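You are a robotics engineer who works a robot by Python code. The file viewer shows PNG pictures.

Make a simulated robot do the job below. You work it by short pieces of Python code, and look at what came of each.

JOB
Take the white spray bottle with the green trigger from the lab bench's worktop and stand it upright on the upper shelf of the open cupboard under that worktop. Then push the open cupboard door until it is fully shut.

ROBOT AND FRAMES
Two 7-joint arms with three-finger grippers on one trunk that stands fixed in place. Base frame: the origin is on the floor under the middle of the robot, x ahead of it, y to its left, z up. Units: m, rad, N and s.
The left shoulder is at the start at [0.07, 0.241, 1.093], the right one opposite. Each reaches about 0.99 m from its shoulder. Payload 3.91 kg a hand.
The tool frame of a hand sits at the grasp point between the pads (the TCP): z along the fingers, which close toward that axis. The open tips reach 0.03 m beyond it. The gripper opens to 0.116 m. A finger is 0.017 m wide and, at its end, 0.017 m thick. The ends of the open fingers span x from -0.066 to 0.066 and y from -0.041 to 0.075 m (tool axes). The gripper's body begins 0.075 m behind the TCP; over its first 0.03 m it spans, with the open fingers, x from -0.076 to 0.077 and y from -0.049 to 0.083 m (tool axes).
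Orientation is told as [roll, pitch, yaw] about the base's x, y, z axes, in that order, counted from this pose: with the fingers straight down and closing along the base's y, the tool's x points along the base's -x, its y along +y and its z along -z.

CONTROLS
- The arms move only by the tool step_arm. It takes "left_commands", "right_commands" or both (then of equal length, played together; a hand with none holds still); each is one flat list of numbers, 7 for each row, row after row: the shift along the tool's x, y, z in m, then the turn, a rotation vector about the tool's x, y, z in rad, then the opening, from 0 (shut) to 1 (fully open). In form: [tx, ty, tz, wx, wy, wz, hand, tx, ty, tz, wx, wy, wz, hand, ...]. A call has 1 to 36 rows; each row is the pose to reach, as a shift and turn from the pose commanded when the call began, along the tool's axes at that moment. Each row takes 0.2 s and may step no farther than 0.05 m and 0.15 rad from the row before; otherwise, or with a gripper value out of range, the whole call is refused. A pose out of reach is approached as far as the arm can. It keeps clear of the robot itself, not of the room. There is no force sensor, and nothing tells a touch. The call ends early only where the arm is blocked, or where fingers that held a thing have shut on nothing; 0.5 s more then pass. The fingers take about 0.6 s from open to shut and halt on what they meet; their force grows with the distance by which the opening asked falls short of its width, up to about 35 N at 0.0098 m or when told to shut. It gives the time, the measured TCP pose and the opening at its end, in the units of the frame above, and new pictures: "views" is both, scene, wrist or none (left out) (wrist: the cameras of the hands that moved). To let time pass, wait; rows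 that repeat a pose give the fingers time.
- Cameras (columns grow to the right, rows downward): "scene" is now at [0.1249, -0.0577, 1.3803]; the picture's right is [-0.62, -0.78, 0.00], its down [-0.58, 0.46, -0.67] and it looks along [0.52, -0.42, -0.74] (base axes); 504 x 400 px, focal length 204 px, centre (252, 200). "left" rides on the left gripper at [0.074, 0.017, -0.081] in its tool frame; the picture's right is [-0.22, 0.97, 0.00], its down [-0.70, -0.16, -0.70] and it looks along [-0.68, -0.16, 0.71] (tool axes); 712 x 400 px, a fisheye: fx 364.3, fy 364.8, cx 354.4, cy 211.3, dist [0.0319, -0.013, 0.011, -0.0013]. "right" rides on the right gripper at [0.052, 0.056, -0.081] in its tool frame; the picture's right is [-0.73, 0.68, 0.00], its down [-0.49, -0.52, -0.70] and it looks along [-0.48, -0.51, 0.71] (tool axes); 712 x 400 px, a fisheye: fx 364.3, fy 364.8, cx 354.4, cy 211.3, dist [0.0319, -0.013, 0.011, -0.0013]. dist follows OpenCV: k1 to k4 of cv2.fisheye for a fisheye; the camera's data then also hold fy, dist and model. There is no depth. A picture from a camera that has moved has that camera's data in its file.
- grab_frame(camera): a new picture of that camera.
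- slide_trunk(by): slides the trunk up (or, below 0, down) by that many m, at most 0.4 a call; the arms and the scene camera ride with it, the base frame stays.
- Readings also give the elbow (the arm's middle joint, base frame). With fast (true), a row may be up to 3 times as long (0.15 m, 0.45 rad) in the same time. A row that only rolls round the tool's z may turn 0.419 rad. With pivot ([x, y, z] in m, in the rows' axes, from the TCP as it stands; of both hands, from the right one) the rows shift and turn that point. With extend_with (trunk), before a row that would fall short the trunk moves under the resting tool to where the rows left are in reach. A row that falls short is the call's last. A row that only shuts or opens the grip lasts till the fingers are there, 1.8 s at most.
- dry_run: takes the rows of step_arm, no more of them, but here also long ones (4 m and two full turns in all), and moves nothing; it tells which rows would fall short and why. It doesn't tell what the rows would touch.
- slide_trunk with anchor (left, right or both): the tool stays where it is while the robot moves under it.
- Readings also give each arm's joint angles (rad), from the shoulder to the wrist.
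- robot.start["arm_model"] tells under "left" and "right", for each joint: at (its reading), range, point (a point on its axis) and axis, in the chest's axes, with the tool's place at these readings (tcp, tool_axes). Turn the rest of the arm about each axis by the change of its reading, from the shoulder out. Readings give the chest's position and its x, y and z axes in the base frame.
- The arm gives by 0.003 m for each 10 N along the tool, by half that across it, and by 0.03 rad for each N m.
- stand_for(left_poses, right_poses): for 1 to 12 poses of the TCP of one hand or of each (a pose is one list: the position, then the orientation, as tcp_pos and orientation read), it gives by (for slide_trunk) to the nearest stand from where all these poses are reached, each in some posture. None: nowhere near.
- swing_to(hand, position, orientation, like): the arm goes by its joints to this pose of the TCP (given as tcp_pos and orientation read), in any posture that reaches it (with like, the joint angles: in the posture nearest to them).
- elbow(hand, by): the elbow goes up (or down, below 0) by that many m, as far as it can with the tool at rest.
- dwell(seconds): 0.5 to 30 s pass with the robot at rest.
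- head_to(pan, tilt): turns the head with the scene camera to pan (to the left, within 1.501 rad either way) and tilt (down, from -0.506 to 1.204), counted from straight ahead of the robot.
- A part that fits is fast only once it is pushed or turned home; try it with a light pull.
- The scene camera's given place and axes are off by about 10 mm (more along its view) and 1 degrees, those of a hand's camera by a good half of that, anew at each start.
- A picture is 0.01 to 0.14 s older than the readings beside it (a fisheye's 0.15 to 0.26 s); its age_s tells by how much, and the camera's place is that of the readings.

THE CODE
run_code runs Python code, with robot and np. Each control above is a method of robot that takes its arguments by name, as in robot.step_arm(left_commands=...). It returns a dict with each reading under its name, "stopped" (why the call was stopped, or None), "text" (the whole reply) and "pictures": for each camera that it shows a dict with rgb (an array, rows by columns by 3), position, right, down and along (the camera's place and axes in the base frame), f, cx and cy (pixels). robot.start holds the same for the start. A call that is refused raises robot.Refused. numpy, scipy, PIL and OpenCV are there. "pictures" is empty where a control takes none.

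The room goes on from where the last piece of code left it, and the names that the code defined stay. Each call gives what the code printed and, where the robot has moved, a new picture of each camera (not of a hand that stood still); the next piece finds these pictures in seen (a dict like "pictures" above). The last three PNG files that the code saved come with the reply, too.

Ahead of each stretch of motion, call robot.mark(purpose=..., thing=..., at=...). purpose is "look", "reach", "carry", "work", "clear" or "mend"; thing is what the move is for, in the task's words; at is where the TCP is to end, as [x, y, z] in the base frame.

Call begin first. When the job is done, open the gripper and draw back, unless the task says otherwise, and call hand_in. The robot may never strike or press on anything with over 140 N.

Request:
begin()

```text
The code runs in /workdir/runs/start0.
clock: 0.0
left_tcp_pos: [0.6155, -0.0405, 0.9667]
left_orientation: [0.002, 0.0, 0.0]
left_width: 0.1161
left_joint angles: [2.468, -0.169, 0.518, 1.429, 0.115, -1.237, 0.965]
left_elbow: [0.3174, 0.162, 1.3583]
right_tcp_pos: [0.4002, -0.4358, 0.8986]
right_orientation: [0.002, -0.001, -0.003]
right_width: 0.1161
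right_joint angles: [2.845, 0.101, -0.536, 2.265, 0.297, -0.663, -0.475]
right_elbow: [0.2057, -0.2953, 1.4351]
trunk travel left (down, up): [-0.63, 0.21]
chest position: [0.0043, -0.0014, 1.0916]
chest axes: [[1.0, 0.0, -0.0036], [0.0, 1.0, 0.0014], [0.0036, -0.0014, 1.0]]
head pan, tilt: [-0.674, 0.831]
at 0 s; pictures: scene, right, left
```

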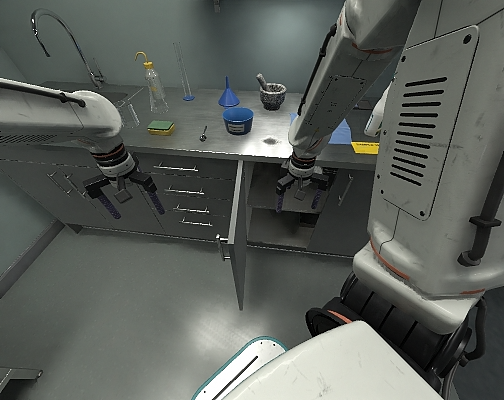

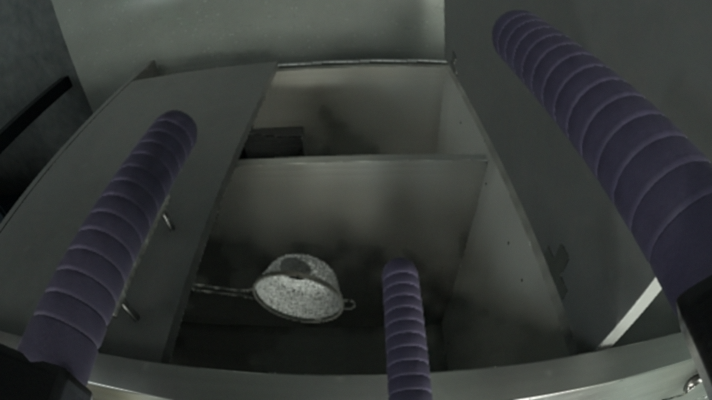

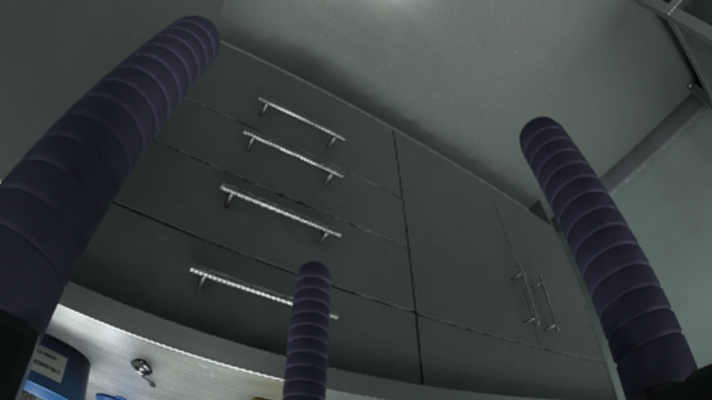

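```python
import cv2, json
from PIL import Image
s=robot.start
print(s.keys())
print(s['text'])
print(json.dumps(s['arm_model'],default=lambda o:o.tolist()))
for k,p in s['pictures'].items():
    print(k,{a:b for a,b in p.items() if a!='rgb'})
Image.fromarray(s['pictures']['scene']['rgb']).resize((1512,1200),Image.LANCZOS).save('s0.png')
```

```text
dict_keys(['stopped', 'text', 'clock', 'left_tcp_pos', 'left_orientation', 'left_width', 'left_joint angles', 'left_elbow', 'right_tcp_pos', 'right_orientation', 'right_width', 'right_joint angles', 'right_elbow', 'trunk travel left (down, up)', 'chest position', 'chest axes', 'head pan, tilt', 'pictures', 'arm_model'])
clock: 0.0
left_tcp_pos: [0.6155, -0.0405, 0.9667]
left_orientation: [0.002, 0.0, 0.0]
left_width: 0.1161
left_joint angles: [2.468, -0.169, 0.518, 1.429, 0.115, -1.237, 0.965]
left_elbow: [0.3174, 0.162, 1.3583]
right_tcp_pos: [0.4002, -0.4358, 0.8986]
right_orientation: [0.002, -0.001, -0.003]
right_width: 0.1161
right_joint angles: [2.845, 0.101, -0.536, 2.265, 0.297, -0.663, -0.475]
right_elbow: [0.2057, -0.2953, 1.4351]
trunk travel left (down, up): [-0.63, 0.21]
chest position: [0.0043, -0.0014, 1.0916]
chest axes: [[1.0, 0.0, -0.0036], [0.0, 1.0, 0.0014], [0.0036, -0.0014, 1.0]]
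head pan, tilt: [-0.674, 0.831]
{"left": {"at": [2.46824, -0.16895, 0.51766, 1.42977, 0.11537, -1.23796, 0.96464], "range": [[-1.15192, 2.96706], [-0.40143, 2.56563], [-2.56563, 2.56563], [0.03491, 2.51327], [-2.86234, 2.86234], [-2.86234, 2.86234], [-3.00197, 3.00197]], "point": [[0.0661, 0.1666, 0.0004], [0.0661, 0.2425, 0.0003], [0.134, 0.224, 0.0861], [0.3131, 0.1648, 0.2667], [0.4184, 0.0984, 0.2333], [0.6065, -0.0361, 0.1036], [0.6068, -0.0362, 0.0486]], "axis": [[0.0, -1.0, 0.0014], [-0.7839, 0.0009, 0.6208], [-0.612, 0.167, -0.773], [0.4786, 0.8563, -0.1939], [-0.7093, 0.5073, 0.4894], [-0.7149, -0.4925, 0.4963], [-0.0067, 0.0019, 1.0]], "slides": [false, false, false, false, false, false, false], "tcp": [0.608, -0.0365, -0.1214], "tool_axes": [[-1.0, -0.0001, -0.0067], [-0.0001, 1.0, -0.0019], [0.0067, -0.0019, -1.0]]}, "right": {"at": [2.84558, 0.10071, -0.53599, 2.26561, 0.29618, -0.66288, -0.4749], "range": [[-1.15192, 2.96706], [-0.40143, 2.56563], [-2.56563, 2.56563], [0.03491, 2.51327], [-2.86234, 2.86234], [-2.86234, 2.86234], [-3.00197, 3.00197]], "point": [[0.0661, -0.1635, 0.0008], [0.0661, -0.2394, 0.0009], [0.0979, -0.2505, 0.1068], [0.1985, -0.2927, 0.344], [0.2771, -0.3466, 0.2571], [0.3931, -0.4333, 0.035], [0.3935, -0.4334, -0.02]], "axis": [[0.0, -1.0, 0.0014], [0.9575, -0.0004, -0.2883], [0.2868, -0.0992, 0.9528], [0.5139, 0.8553, -0.0657], [0.4374, -0.3272, -0.8376], [-0.3933, -0.7705, -0.5016], [0.0069, -0.0017, -1.0]], "slides": [false, false, false, false, false, false, false], "tcp": [0.3946, -0.4337, -0.19], "tool_axes": [[-1.0, 0.0012, -0.0069], [0.0012, 1.0, -0.0017], [0.0069, -0.0017, -1.0]]}}
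scene {'position': array([ 0.1249, -0.0577,  1.3803]), 'right': array([-0.624 , -0.7814,  0.0011]), 'down': array([-0.5794,  0.4617, -0.6717]), 'along': array([ 0.5243, -0.4198, -0.7408]), 'f': 203.5, 'cx': 252.0, 'cy': 200.0, 'age_s': 0.043}
right {'position': array([ 0.3507, -0.3797,  0.9795]), 'right': array([0.7334, 0.6797, 0.0009]), 'down': array([ 0.4862, -0.5256,  0.6981]), 'along': array([ 0.475 , -0.5116, -0.7161]), 'f': 364.3, 'cx': 354.4, 'cy': 211.3, 'fy': 364.8, 'dist': array([ 0.0319, -0.013 ,  0.011 , -0.0013]), 'model': 'fisheye', 'age_s': 0.227}
left {'position': array([ 0.5415, -0.0214,  1.0477]), 'right': array([0.2239, 0.9747, 0.0011]), 'down': array([ 0.6967, -0.1609,  0.6991]), 'along': array([ 0.6815, -0.1558, -0.715 ]), 'f': 364.3, 'cx': 354.4, 'cy': 211.3, 'fy': 364.8, 'dist': array([ 0.0319, -0.013 ,  0.011 , -0.0013]), 'model': 'fisheye', 'age_s': 0.226}
at 0 s; pictures: s0.png
```

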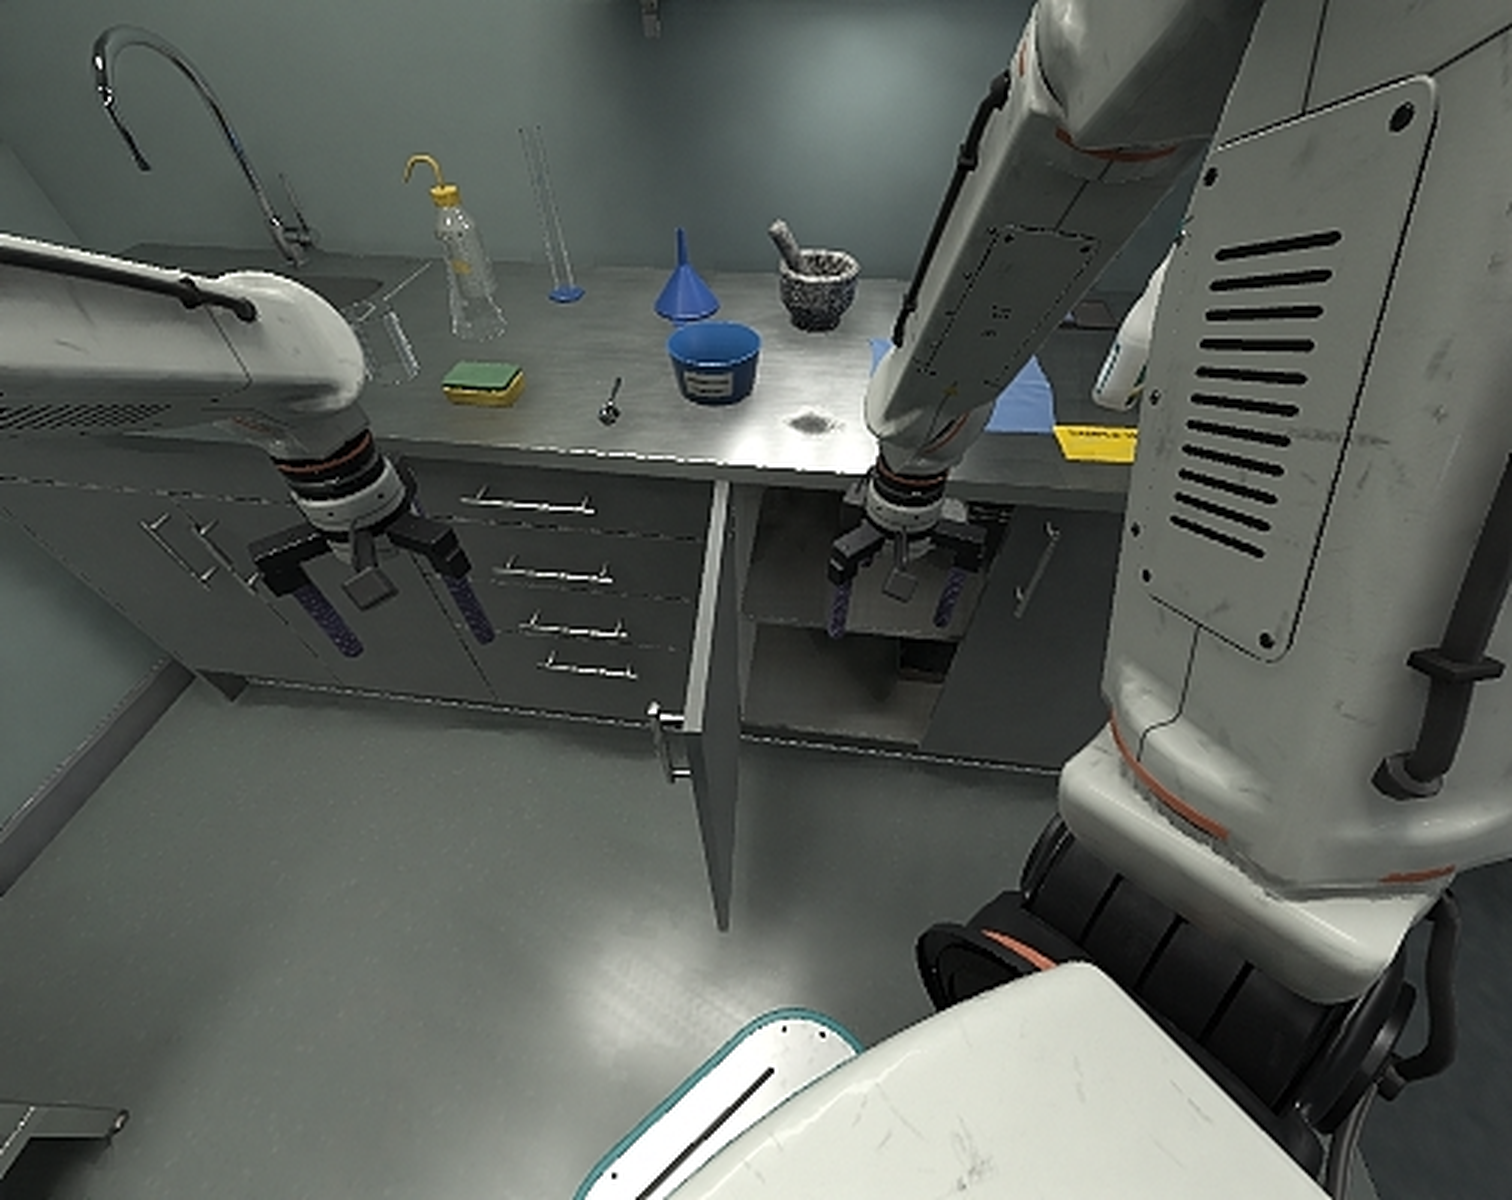

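```python
from scipy.spatial.transform import Rotation as Rot
np.set_printoptions(precision=4,suppress=True)
def ray(c,u,v):
    if c.get('model')=='fisheye':
        x=(u-c['cx'])/c['f']; y=(v-c['cy'])/c['fy']; rd=np.hypot(x,y); k=c['dist']
        th=rd
        for _ in range(30):
            f=th*(1+k[0]*th**2+k[1]*th**4+k[2]*th**6+k[3]*th**8)-rd
            df=1+3*k[0]*th**2+5*k[1]*th**4+7*k[2]*th**6+9*k[3]*th**8
            th-=f/df
        d=np.array([np.sin(th)*x/max(rd,1e-9),np.sin(th)*y/max(rd,1e-9),np.cos(th)])
    else:
        d=np.array([(u-c['cx'])/c['f'],(v-c['cy'])/c['f'],1.0])
    w=d[0]*np.array(c['right'])+d[1]*np.array(c['down'])+d[2]*np.array(c['along'])
    return np.array(c['position'],float),w/np.linalg.norm(w)
def proj(c,P):
    q=np.array(P,float)-c['position']; d=np.array([q@c['right'],q@c['down'],q@c['along']])
    if c.get('model')=='fisheye':
        r=np.hypot(d[0],d[1]); th=np.arctan2(r,d[2]); k=c['dist']
        rd=th*(1+k[0]*th**2+k[1]*th**4+k[2]*th**6+k[3]*th**8)
        return np.array([c['cx']+c['f']*rd*d[0]/max(r,1e-9),c['cy']+c['fy']*rd*d[1]/max(r,1e-9)])
    return np.array([c['cx']+c['f']*d[0]/d[2],c['cy']+c['f']*d[1]/d[2]])
def onz(c,u,v,z):
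    o,d=ray(c,u,v); return o+d*(z-o[2])/d[2]
def onplane(c,u,v,n,dd):
    o,d=ray(c,u,v); n=np.array(n); return o+d*(dd-o@n)/(d@n)
def tri(*obs):
    A=np.zeros((3,3)); b=np.zeros(3); rs=[]
    for c,u,v in obs:
        o,d=ray(c,u,v); M=np.eye(3)-np.outer(d,d); A+=M; b+=M@o; rs.append((o,M))
    P=np.linalg.solve(A,b); return P,[round(float(np.linalg.norm(M@(P-o))),4) for o,M in rs]
def crop(c,x0,y0,x1,y1,sc,name,gamma=1.0,grid=10):
    im=c['rgb'][y0:y1,x0:x1].astype(float)/255
    im=(im**gamma*255).astype(np.uint8)
    im=cv2.resize(im,None,fx=sc,fy=sc,interpolation=cv2.INTER_CUBIC)
    if grid:
        for x in range((x0//grid+1)*grid,x1,grid):
            X=int((x-x0+0.5)*sc); cv2.line(im,(X,0),(X,8),(255,255,0),1); 
            if x%(2*grid)==0: cv2.putText(im,str(x),(X-12,20),0,0.4,(255,255,0),1)
        for y in range((y0//grid+1)*grid,y1,grid):
            Y=int((y-y0+0.5)*sc); cv2.line(im,(0,Y),(8,Y),(255,255,0),1); 
            if y%(2*grid)==0: cv2.putText(im,str(y),(10,Y+4),0,0.4,(255,255,0),1)
    Image.fromarray(im).save(name)
S0=s['pictures']['scene']; R0=s['pictures']['right']; L0=s['pictures']['left']
crop(S0,200,130,400,320,6,'a.png',0.6)
crop(R0,0,0,712,400,2,'b.png',0.6,20)
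crop(L0,0,0,712,400,2,'c.png',0.6,20)
for uv in [(80,227),(215,241),(250,246),(350,257)]:
    print(uv,onz(S0,*uv,0))
```

```text
(80, 227) [1.7444 0.4439 0.    ]
(215, 241) [ 0.9456 -0.3486  0.    ]
(250, 246) [ 0.7426 -0.5336  0.    ]
(350, 257) [ 0.2163 -1.049   0.    ]
at 0 s; pictures: a.png, b.png, c.png
```

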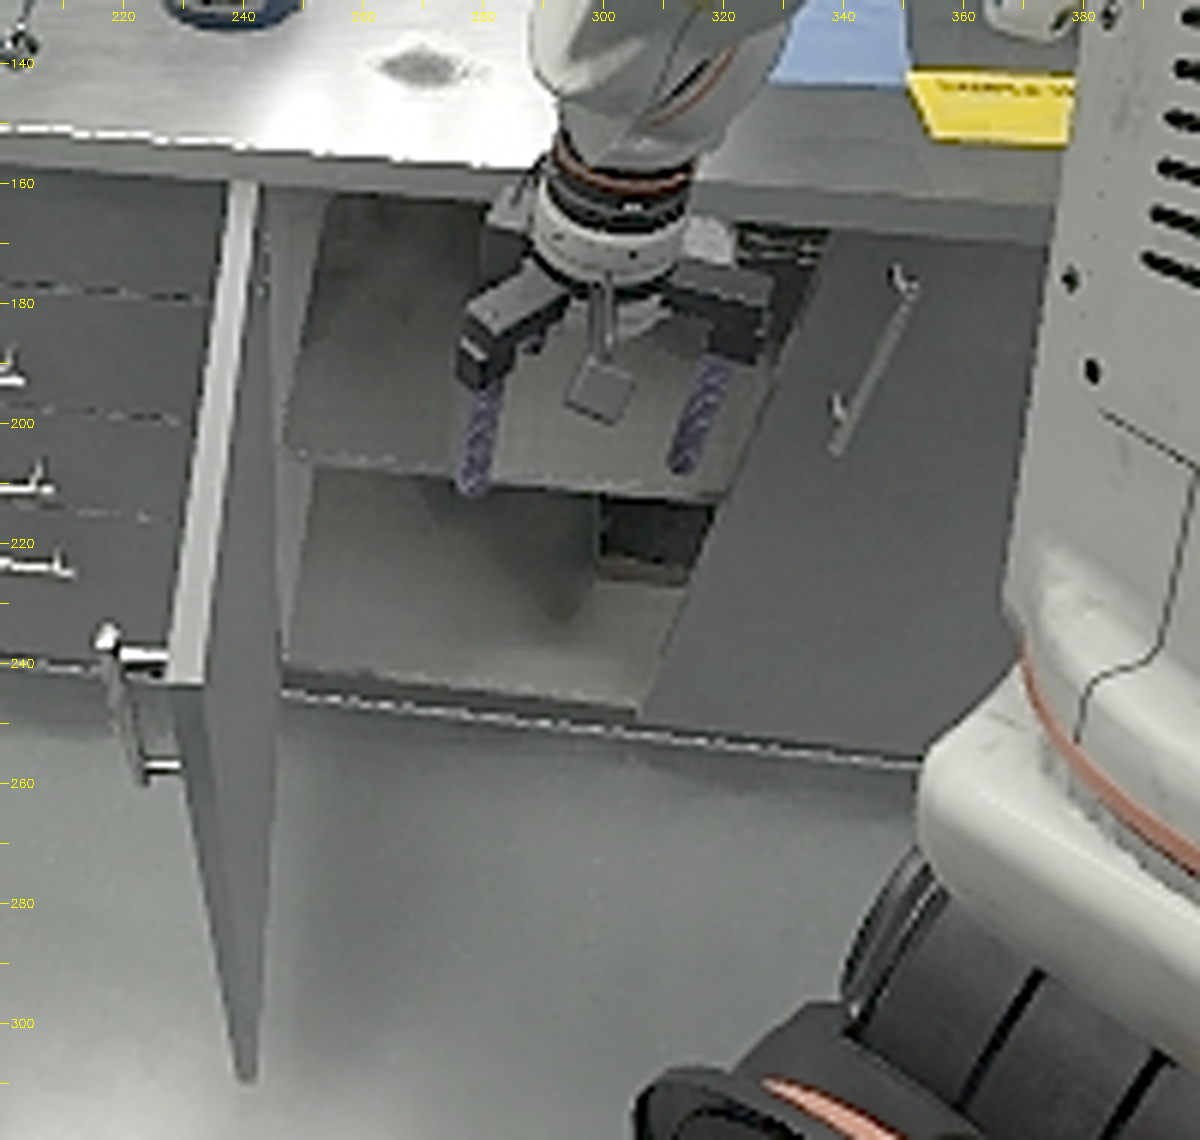

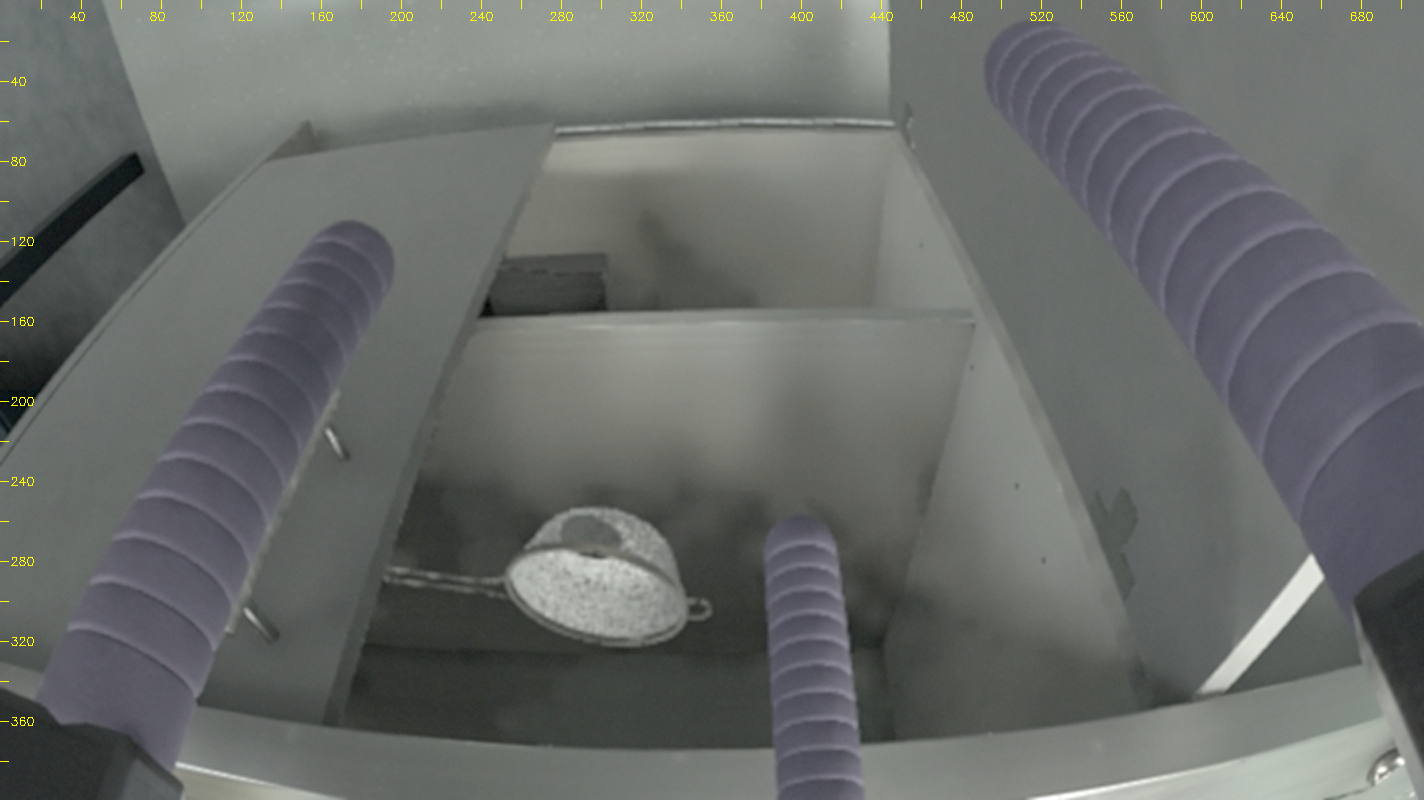

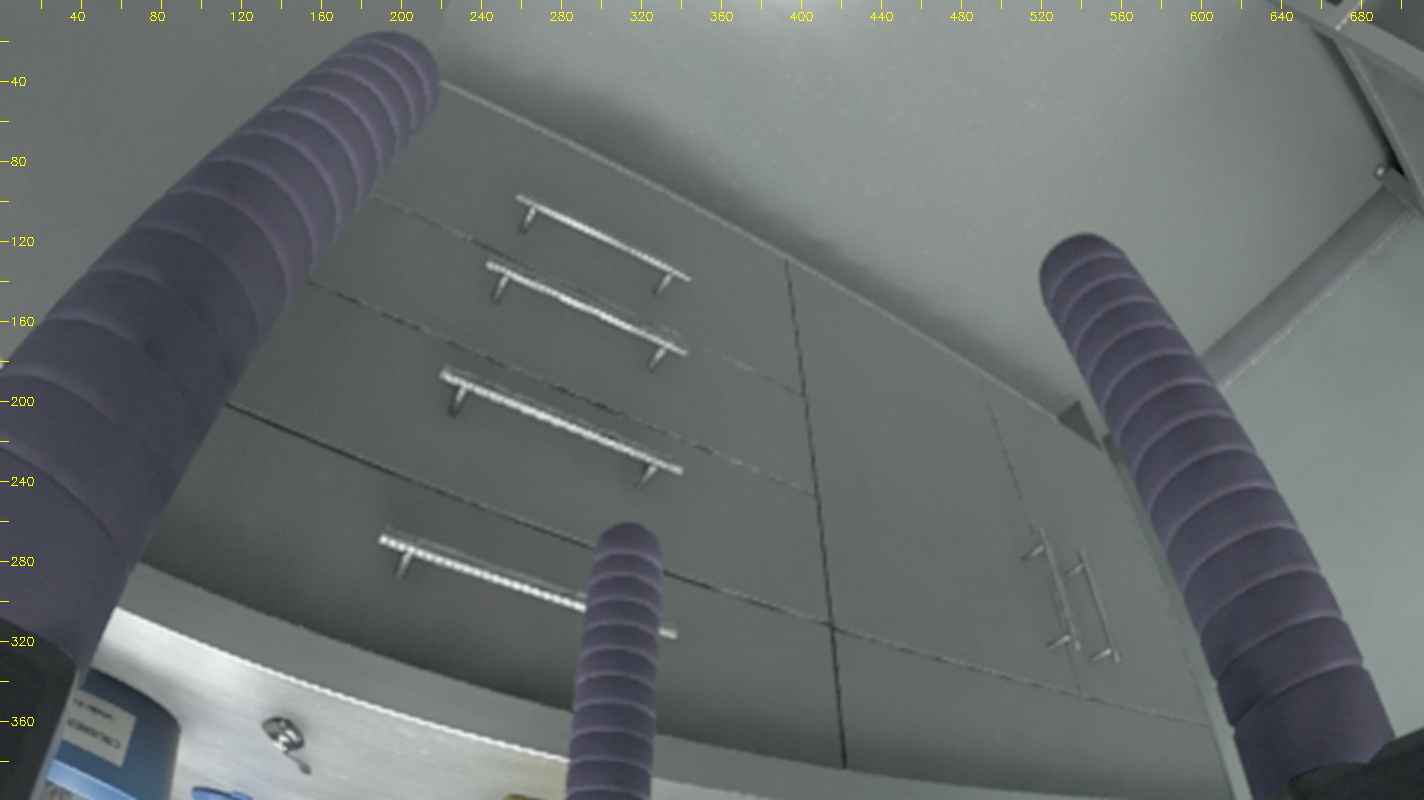

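```python
pts={'shelf FL':tri((S0,247,204.5),(R0,486,161)),
'door2 bot':tri((S0,305,250),(R0,276,61.5)),
'h2 up':tri((S0,349,174.5),(R0,137,319)),
'h2 lo':tri((S0,339,196.5),(R0,172.5,228.5)),
'spoon':tri((S0,203,137),(L0,141,367),(R0,694,383)),
'dr1 L':tri((S0,153.5,166.5),(L0,337,317)),
'dr1 R':tri((S0,198,170),(L0,190,269)),
'dr2 L':tri((S0,164.5,189.5),(L0,340,235)),
'dr2 R':tri((S0,203.5,193),(L0,220,186)),
'dr4 R':tri((S0,211.5,224.5),(L0,258,98)),
'box':tri((S0,298.5,225.5),(R0,302,126.5)),
}
for k,v in pts.items(): print(k,v)
crop(S0,330,60,420,170,10,'a.png',0.8)
crop(S0,100,120,260,240,8,'b.png',0.8)
```

```text
shelf FL (array([ 0.6732, -0.464 ,  0.5937]), [0.0001, 0.0001])
door2 bot (array([ 0.418 , -0.7239,  0.1868]), [0.0067, 0.0067])
h2 up (array([ 0.3971, -0.8192,  0.7959]), [0.0051, 0.0051])
h2 lo (array([ 0.403 , -0.8478,  0.6262]), [0.0016, 0.0016])
spoon (array([ 0.8598, -0.3648,  0.9211]), [0.0144, 0.0086, 0.0078])
dr1 L (array([ 1.0722, -0.1762,  0.7367]), [0.0044, 0.0044])
dr1 R (array([ 0.8593, -0.3233,  0.7728]), [0.0005, 0.0005])
dr2 L (array([ 1.1102, -0.1849,  0.5257]), [0.0066, 0.0066])
dr2 R (array([ 0.8536, -0.3186,  0.6177]), [0.0059, 0.0059])
dr4 R (array([ 0.8319, -0.3048,  0.3638]), [0.0121, 0.0121])
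box (array([ 0.5437, -0.7722,  0.2798]), [0.0091, 0.0091])
at 0 s; pictures: a.png, b.png
```

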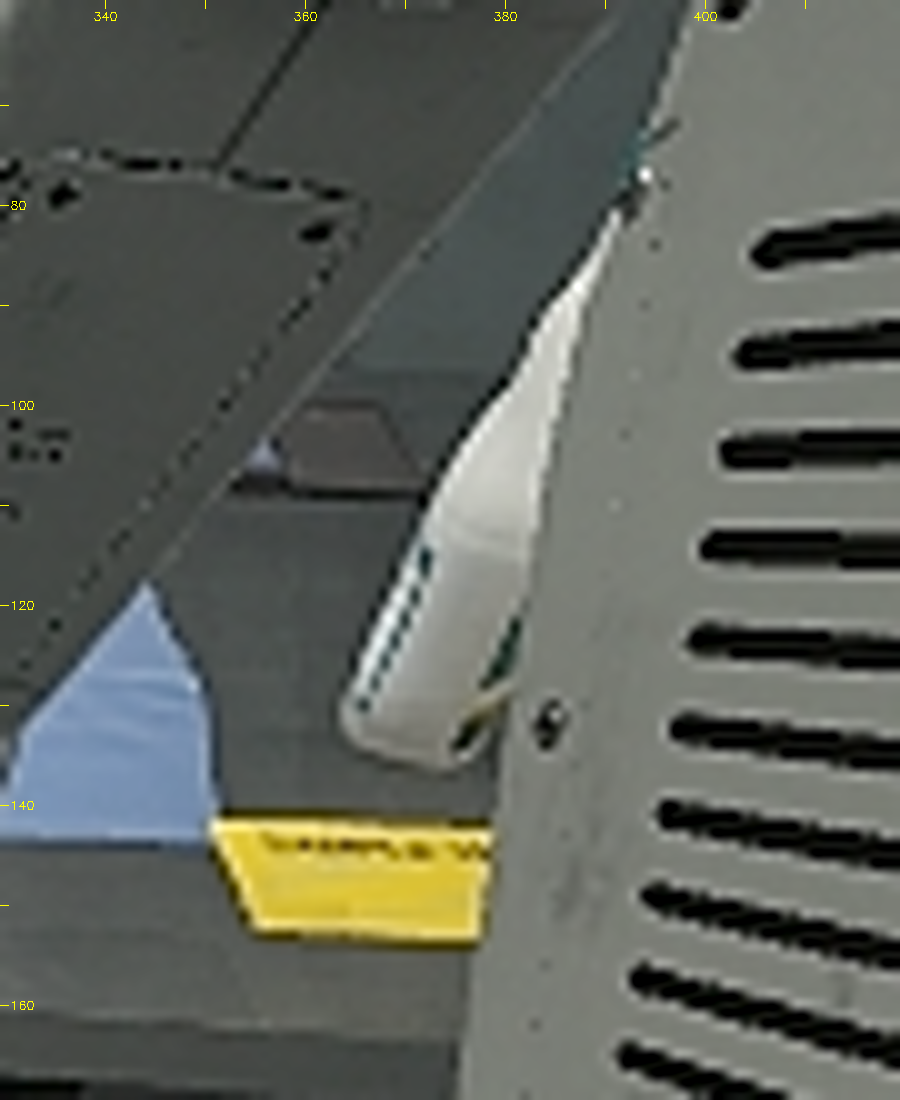

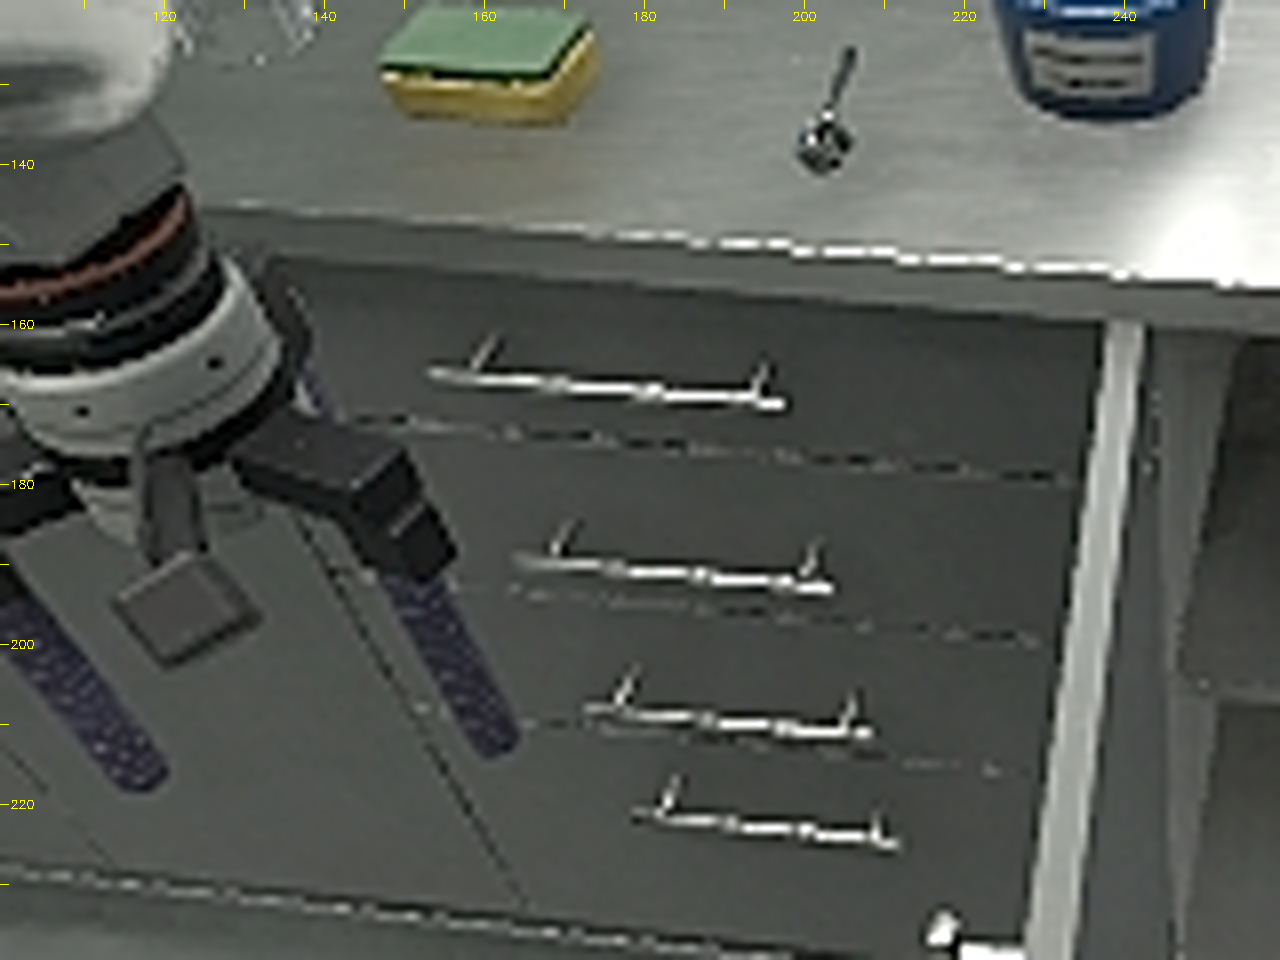

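```python
print(onz(S0,373,134,0.9), onz(S0,150,147.5,0.9), onz(S0,370,162,0.9))
robot.mark(purpose="look",thing="white spray bottle",at=[0.4002,-0.4358,0.8986])
r=robot.head_to(pan=-0.43,tilt=0.83)
print(r['text'])
S1=r['pictures']['scene']; print({a:b for a,b in S1.items() if a!='rgb'})
crop(S1,384,40,504,180,8,'a.png',0.8)
```

```text
[ 0.4387 -1.0087  0.9   ] [ 0.959  -0.1822  0.9   ] [ 0.3364 -0.8071  0.9   ]
clock: 1.2
left_tcp_pos: [0.615, -0.0404, 0.9668]
left_orientation: [0.002, 0.002, 0.0]
left_width: 0.1161
left_joint angles: [2.468, -0.169, 0.518, 1.429, 0.117, -1.239, 0.965]
left_elbow: [0.3174, 0.162, 1.3583]
right_tcp_pos: [0.4003, -0.4361, 0.8984]
right_orientation: [0.002, 0.001, -0.003]
right_width: 0.1161
right_joint angles: [2.845, 0.101, -0.536, 2.264, 0.297, -0.665, -0.475]
right_elbow: [0.2057, -0.2953, 1.4351]
trunk travel left (down, up): [-0.63, 0.21]
chest position: [0.0041, -0.0014, 1.0916]
chest axes: [[1.0, 0.0, -0.0036], [0.0, 1.0, 0.0014], [0.0036, -0.0014, 1.0]]
head pan, tilt: [-0.429, 0.831]
{'position': array([ 0.1362, -0.0391,  1.3802]), 'right': array([-0.4159, -0.9094,  0.0002]), 'down': array([-0.6739,  0.308 , -0.6716]), 'along': array([ 0.6107, -0.2794, -0.7409]), 'f': 203.5, 'cx': 252.0, 'cy': 200.0, 'age_s': 0.034}
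at 1 s; pictures: scene, a.png
```

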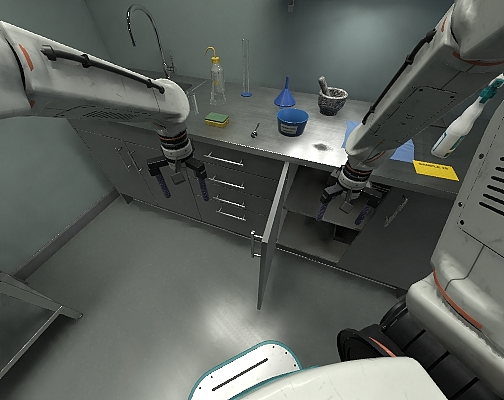

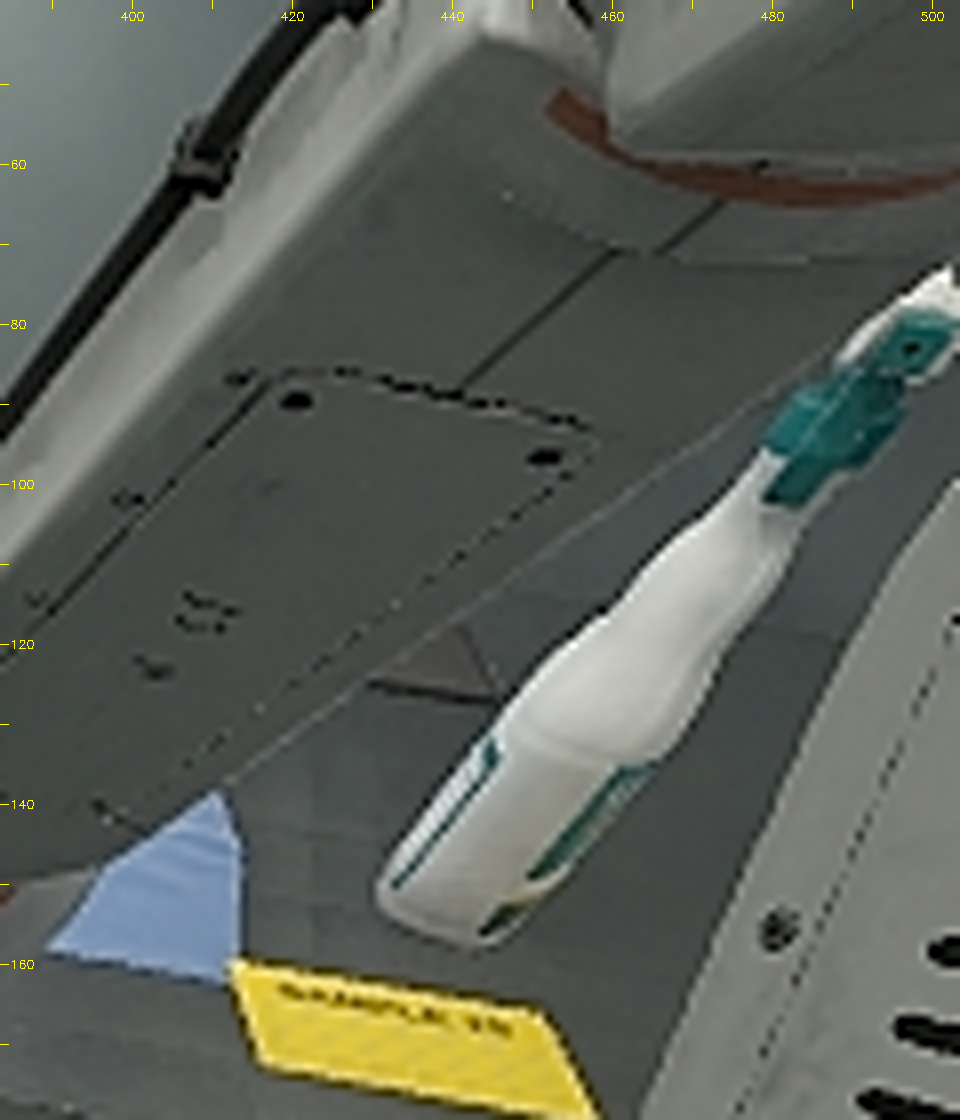

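```python
from scipy.optimize import least_squares
def avg(cam,n=8):
    ps=[robot.grab_frame(camera=cam)['pictures'][cam] for _ in range(n)]
    c=dict(ps[-1]); c['rgb']=np.mean([p['rgb'].astype(float) for p in ps],0).round().astype(np.uint8); return c
S1=avg('scene'); R0=avg('right'); L0=avg('left')
def projN(c,P):
    q=P-c['position']; x=q@c['right']; y=q@c['down']; z=q@c['along']
    if c.get('model')=='fisheye':
        r=np.maximum(np.hypot(x,y),1e-9); th=np.arctan2(r,z); k=c['dist']
        rd=th*(1+k[0]*th**2+k[1]*th**4+k[2]*th**6+k[3]*th**8)
        return c['cx']+c['f']*rd*x/r,c['cy']+c['fy']*rd*y/r
    z=np.maximum(z,1e-6)
    return c['cx']+c['f']*x/z,c['cy']+c['f']*y/z
def rect(c,O,ex,ey,xr,yr,res,name=None,gamma=0.7,step=0.05):
    xs=np.arange(xr[0],xr[1],res*np.sign(xr[1]-xr[0])); ys=np.arange(yr[0],yr[1],res*np.sign(yr[1]-yr[0]))
    X,Y=np.meshgrid(xs,ys); P=np.array(O)+X[...,None]*np.array(ex)+Y[...,None]*np.array(ey)
    u,v=projN(c,P)
    im=cv2.remap(((c['rgb']/255.)**gamma*255).astype(np.uint8),u.astype(np.float32),v.astype(np.float32),cv2.INTER_CUBIC)
    ov=im.copy()
    for x in np.arange(np.ceil(min(xr)/step)*step,max(xr),step):
        i=int(abs(x-xr[0])/res); cv2.line(ov,(i,0),(i,im.shape[0]),(255,255,0),1)
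    for y in np.arange(np.ceil(min(yr)/step)*step,max(yr),step):
        i=int(abs(y-yr[0])/res); cv2.line(ov,(0,i),(im.shape[1],i),(255,255,0),1)
    im=cv2.addWeighted(im,0.8,ov,0.2,0)
    for x in np.arange(np.ceil(min(xr)/step)*step,max(xr),step):
        cv2.putText(im,'%.2f'%x,(int(abs(x-xr[0])/res)-15,12),0,0.38,(255,255,0),1)
    for y in np.arange(np.ceil(min(yr)/step)*step,max(yr),step):
        cv2.putText(im,'%.2f'%y,(2,int(abs(y-yr[0])/res)+4),0,0.38,(255,255,0),1)
    if name: Image.fromarray(im).save(name)
    return im
E=[(S0,128,145.5),(S0,180,149),(S0,210,151.3),(S0,240,153.8),(S0,350,161.5),(S0,370,162.3),(L0,60,304),(L0,140,337),(L0,200,357),(L0,280,379),(R0,90,382.5),(R0,160,398),(R0,520,398.5),(R0,600,383),(R0,680,360)]
def f(p):
    a,n,z=p; N=np.array([np.sin(a),-np.cos(a),0]); out=[]
    for c,u,v in E:
        o,d=ray(c,u,v); out.append(np.arctan2(d[2],d@N)-np.arctan2(z-o[2],n-o@N))
    return out
r=least_squares(f,[0.77,0.8,0.9]); print(r.x,np.degrees(r.x[0]),r.fun)
a=r.x[0]; U=np.array([np.cos(a),np.sin(a),0]); N=np.array([np.sin(a),-np.cos(a),0]); Z=np.array([0,0,1.])
zt=r.x[2]
B=onz(S1,437.5,156,zt); print(B, B@U,B@N)
dv=B-S1['position']; dv[2]=0; dv/=np.linalg.norm(dv); rt=np.cross(dv,Z); print(np.degrees(np.arctan2(dv[1],dv[0])))
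rect(S1,B+0.04*dv,rt,Z,(-0.1,0.1),(0.32,-0.05),0.0004,'a.png',1.0,0.02)
rect(S1,Z*zt,U,N,(0.5,-0.8),(1.5,0.3),0.0012,'b.png',0.8,0.1)
```

```text
[0.7906 0.7978 0.9057] 45.29589493038609 [ 0.0057  0.0048  0.0029  0.0002 -0.0028 -0.0006 -0.0055 -0.005  -0.0057
 -0.0055 -0.0019  0.0034  0.0033  0.0043  0.0023]
[ 0.4369 -0.9754  0.9057] -0.38595925122940034 0.9966409951634423
-72.1974296272725
at 1 s; pictures: a.png, b.png
```

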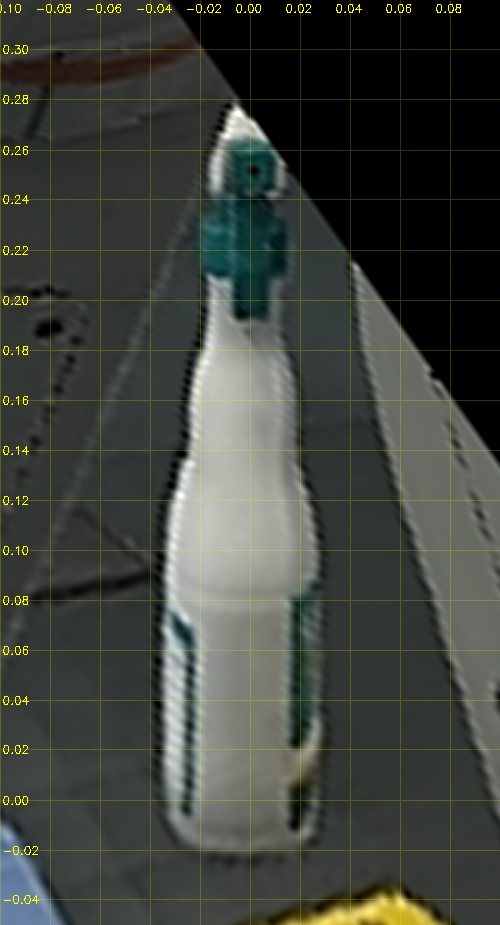

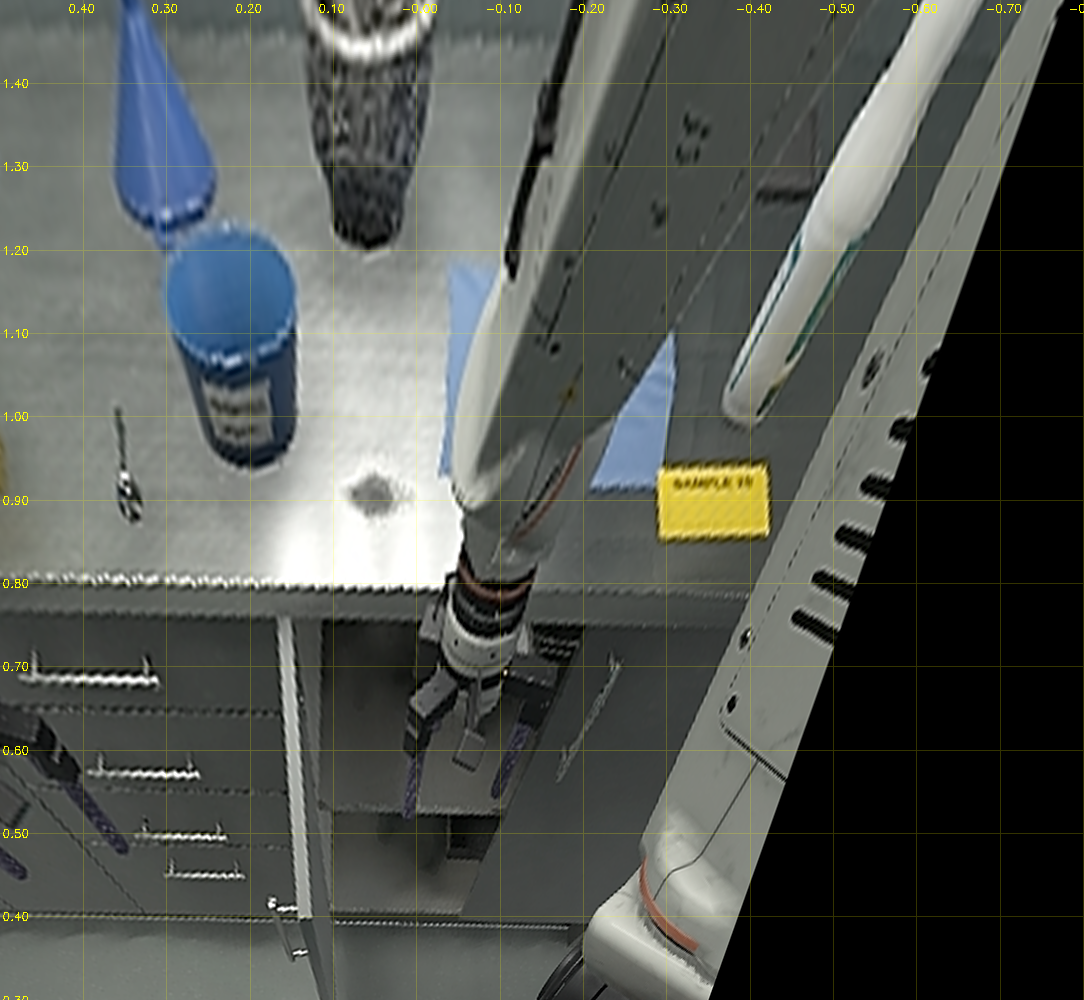

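```python
i1=rect(S1,N*0.84,U,Z,(0.35,-0.45),(0.98,0.0),0.0012,None,0.6,0.05)
i2=rect(R0,N*0.84,U,Z,(0.35,-0.45),(0.98,0.0),0.0012,None,0.6,0.05)
Image.fromarray(np.hstack([i1,i2])).save('a.png')
i1=rect(S1,N*0.82,U,Z,(0.9,0.1),(0.98,0.0),0.0012,None,0.6,0.05)
i2=rect(L0,N*0.82,U,Z,(0.9,0.1),(0.98,0.0),0.0012,None,0.6,0.05)
Image.fromarray(np.hstack([i1,i2])).save('b.png')
crop(R0,140,40,660,400,3,'c.png',0.55,20)
```

```text
at 1 s; pictures: a.png, b.png, c.png
```

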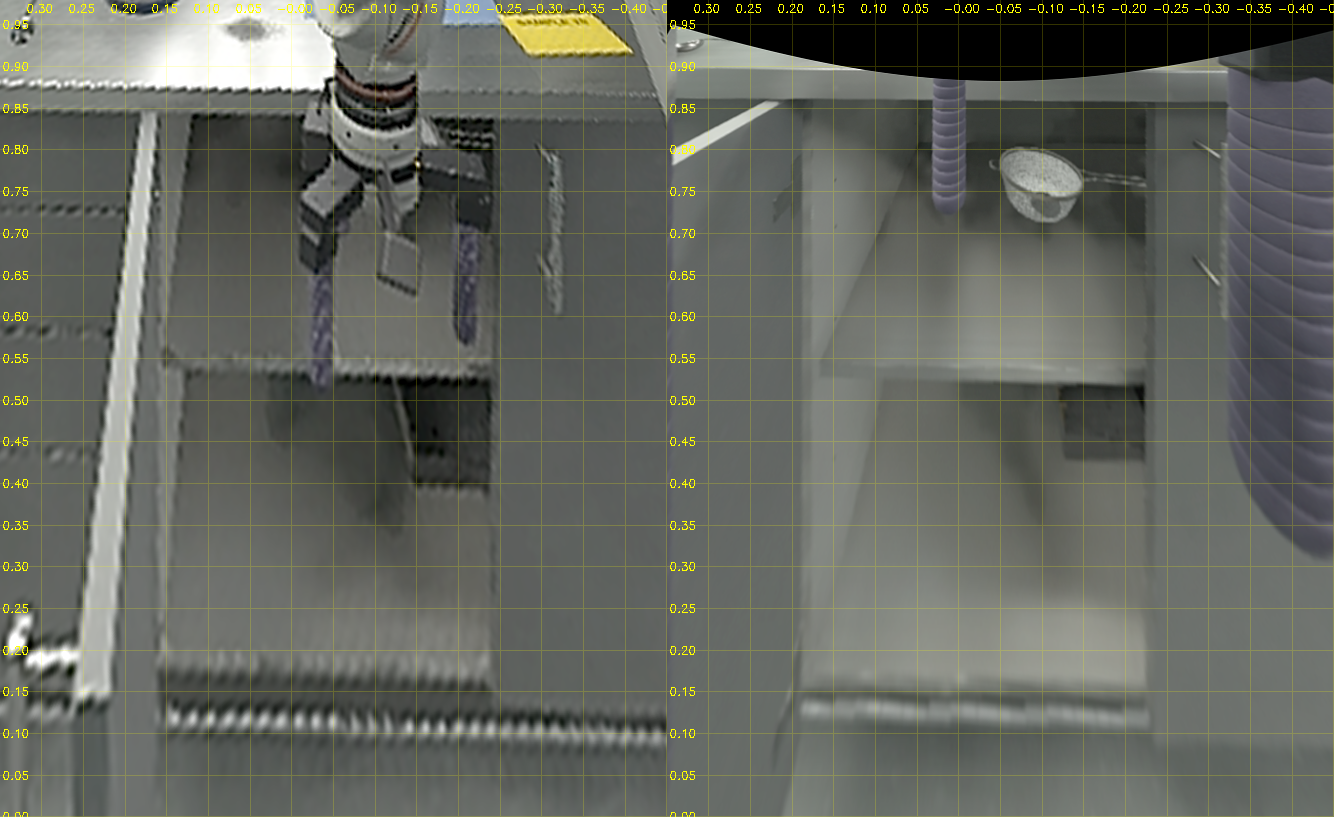

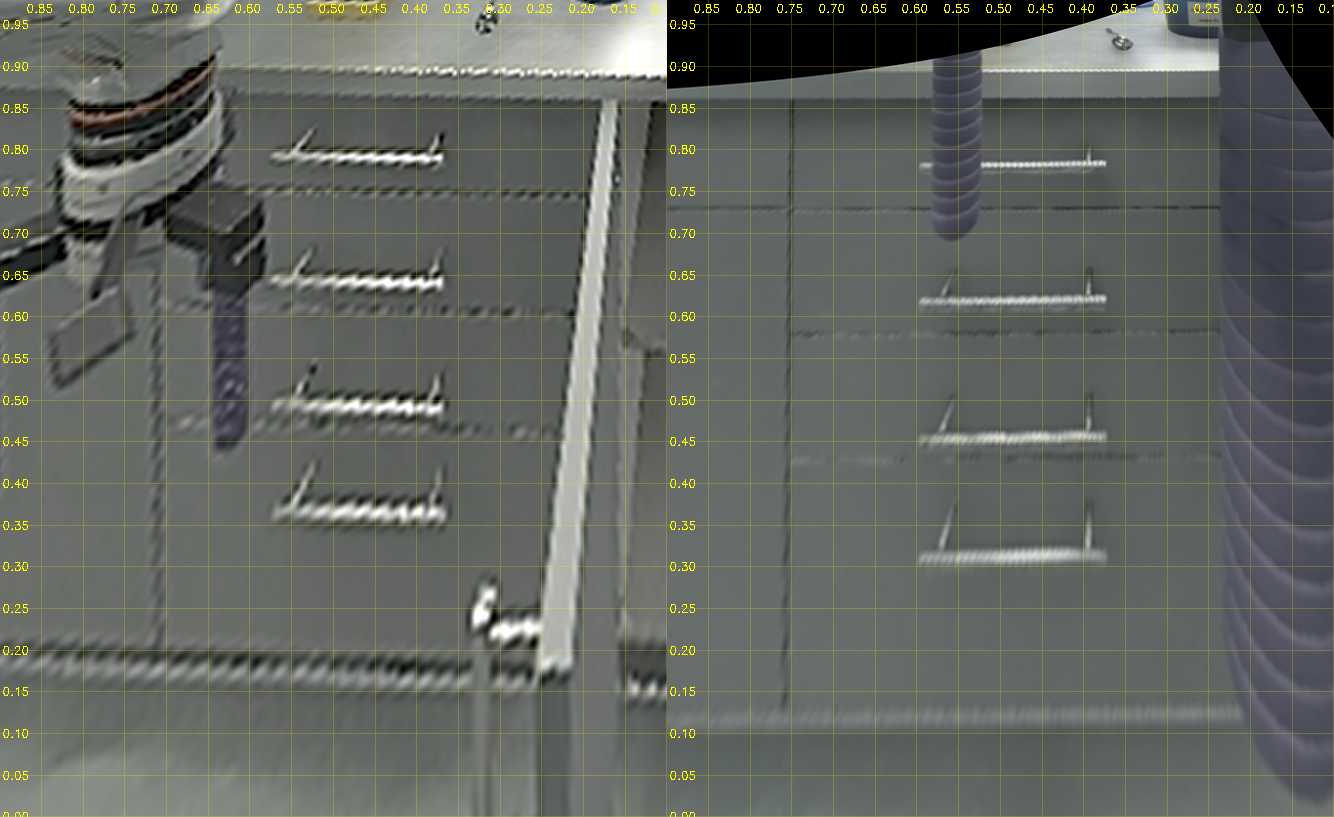

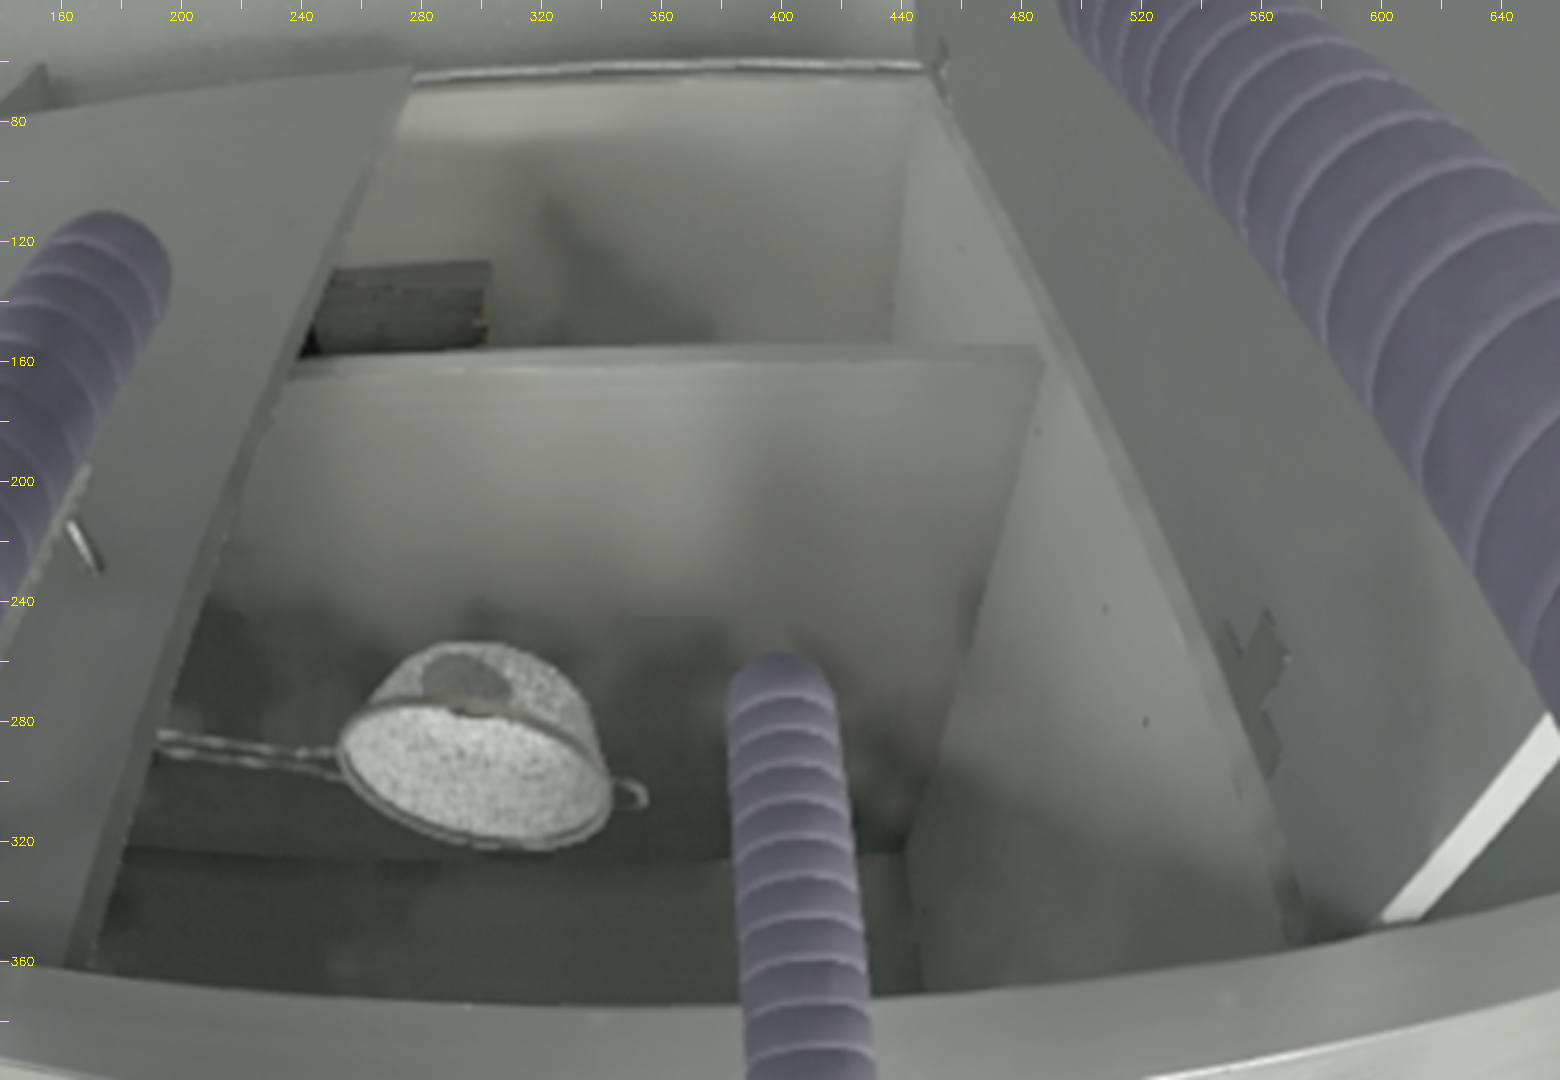

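```python
R_0=np.diag([-1.,1,-1])
def o2R(o): return Rot.from_euler('xyz',o).as_matrix()@R_0
def R2o(R): return Rot.from_matrix(R@R_0.T).as_euler('xyz')
crop(S1,140,130,230,215,12,'a.png',0.7)
crop(S1,300,160,390,240,12,'b.png',0.7)
def tips(st,h):
    R=o2R(st[h+'_orientation']); p=np.array(st[h+'_tcp_pos']); r=st[h+'_width']/2+0.0085
    return [p+R@np.array([r*np.cos(t),r*np.sin(t),0.0215]) for t in np.radians([90,210,330])]
for h in ('left','right'):
    for t in tips(s,h): print(h,proj(S1,t),proj(S0,t),proj(L0 if h=='left' else R0,t))
crop(S1,235,150,325,320,7,'c.png',0.7)
```

```text
left [163.7655 196.2947] [112.8775 217.4238] [533.3777 133.0569]
left [192.8228 175.2331] [143.0615 189.1912] [309.159  271.6768]
left [202.305  199.0898] [157.5434 212.4561] [193.3985  35.5754]
right [313.8096 218.8672] [274.2796 210.8205] [505.784   28.0215]
right [327.9626 196.6696] [284.0195 187.3264] [392.07  270.249]
right [352.2638 221.893 ] [309.0656 206.8436] [164.1007 129.1637]
at 1 s; pictures: a.png, b.png, c.png
```

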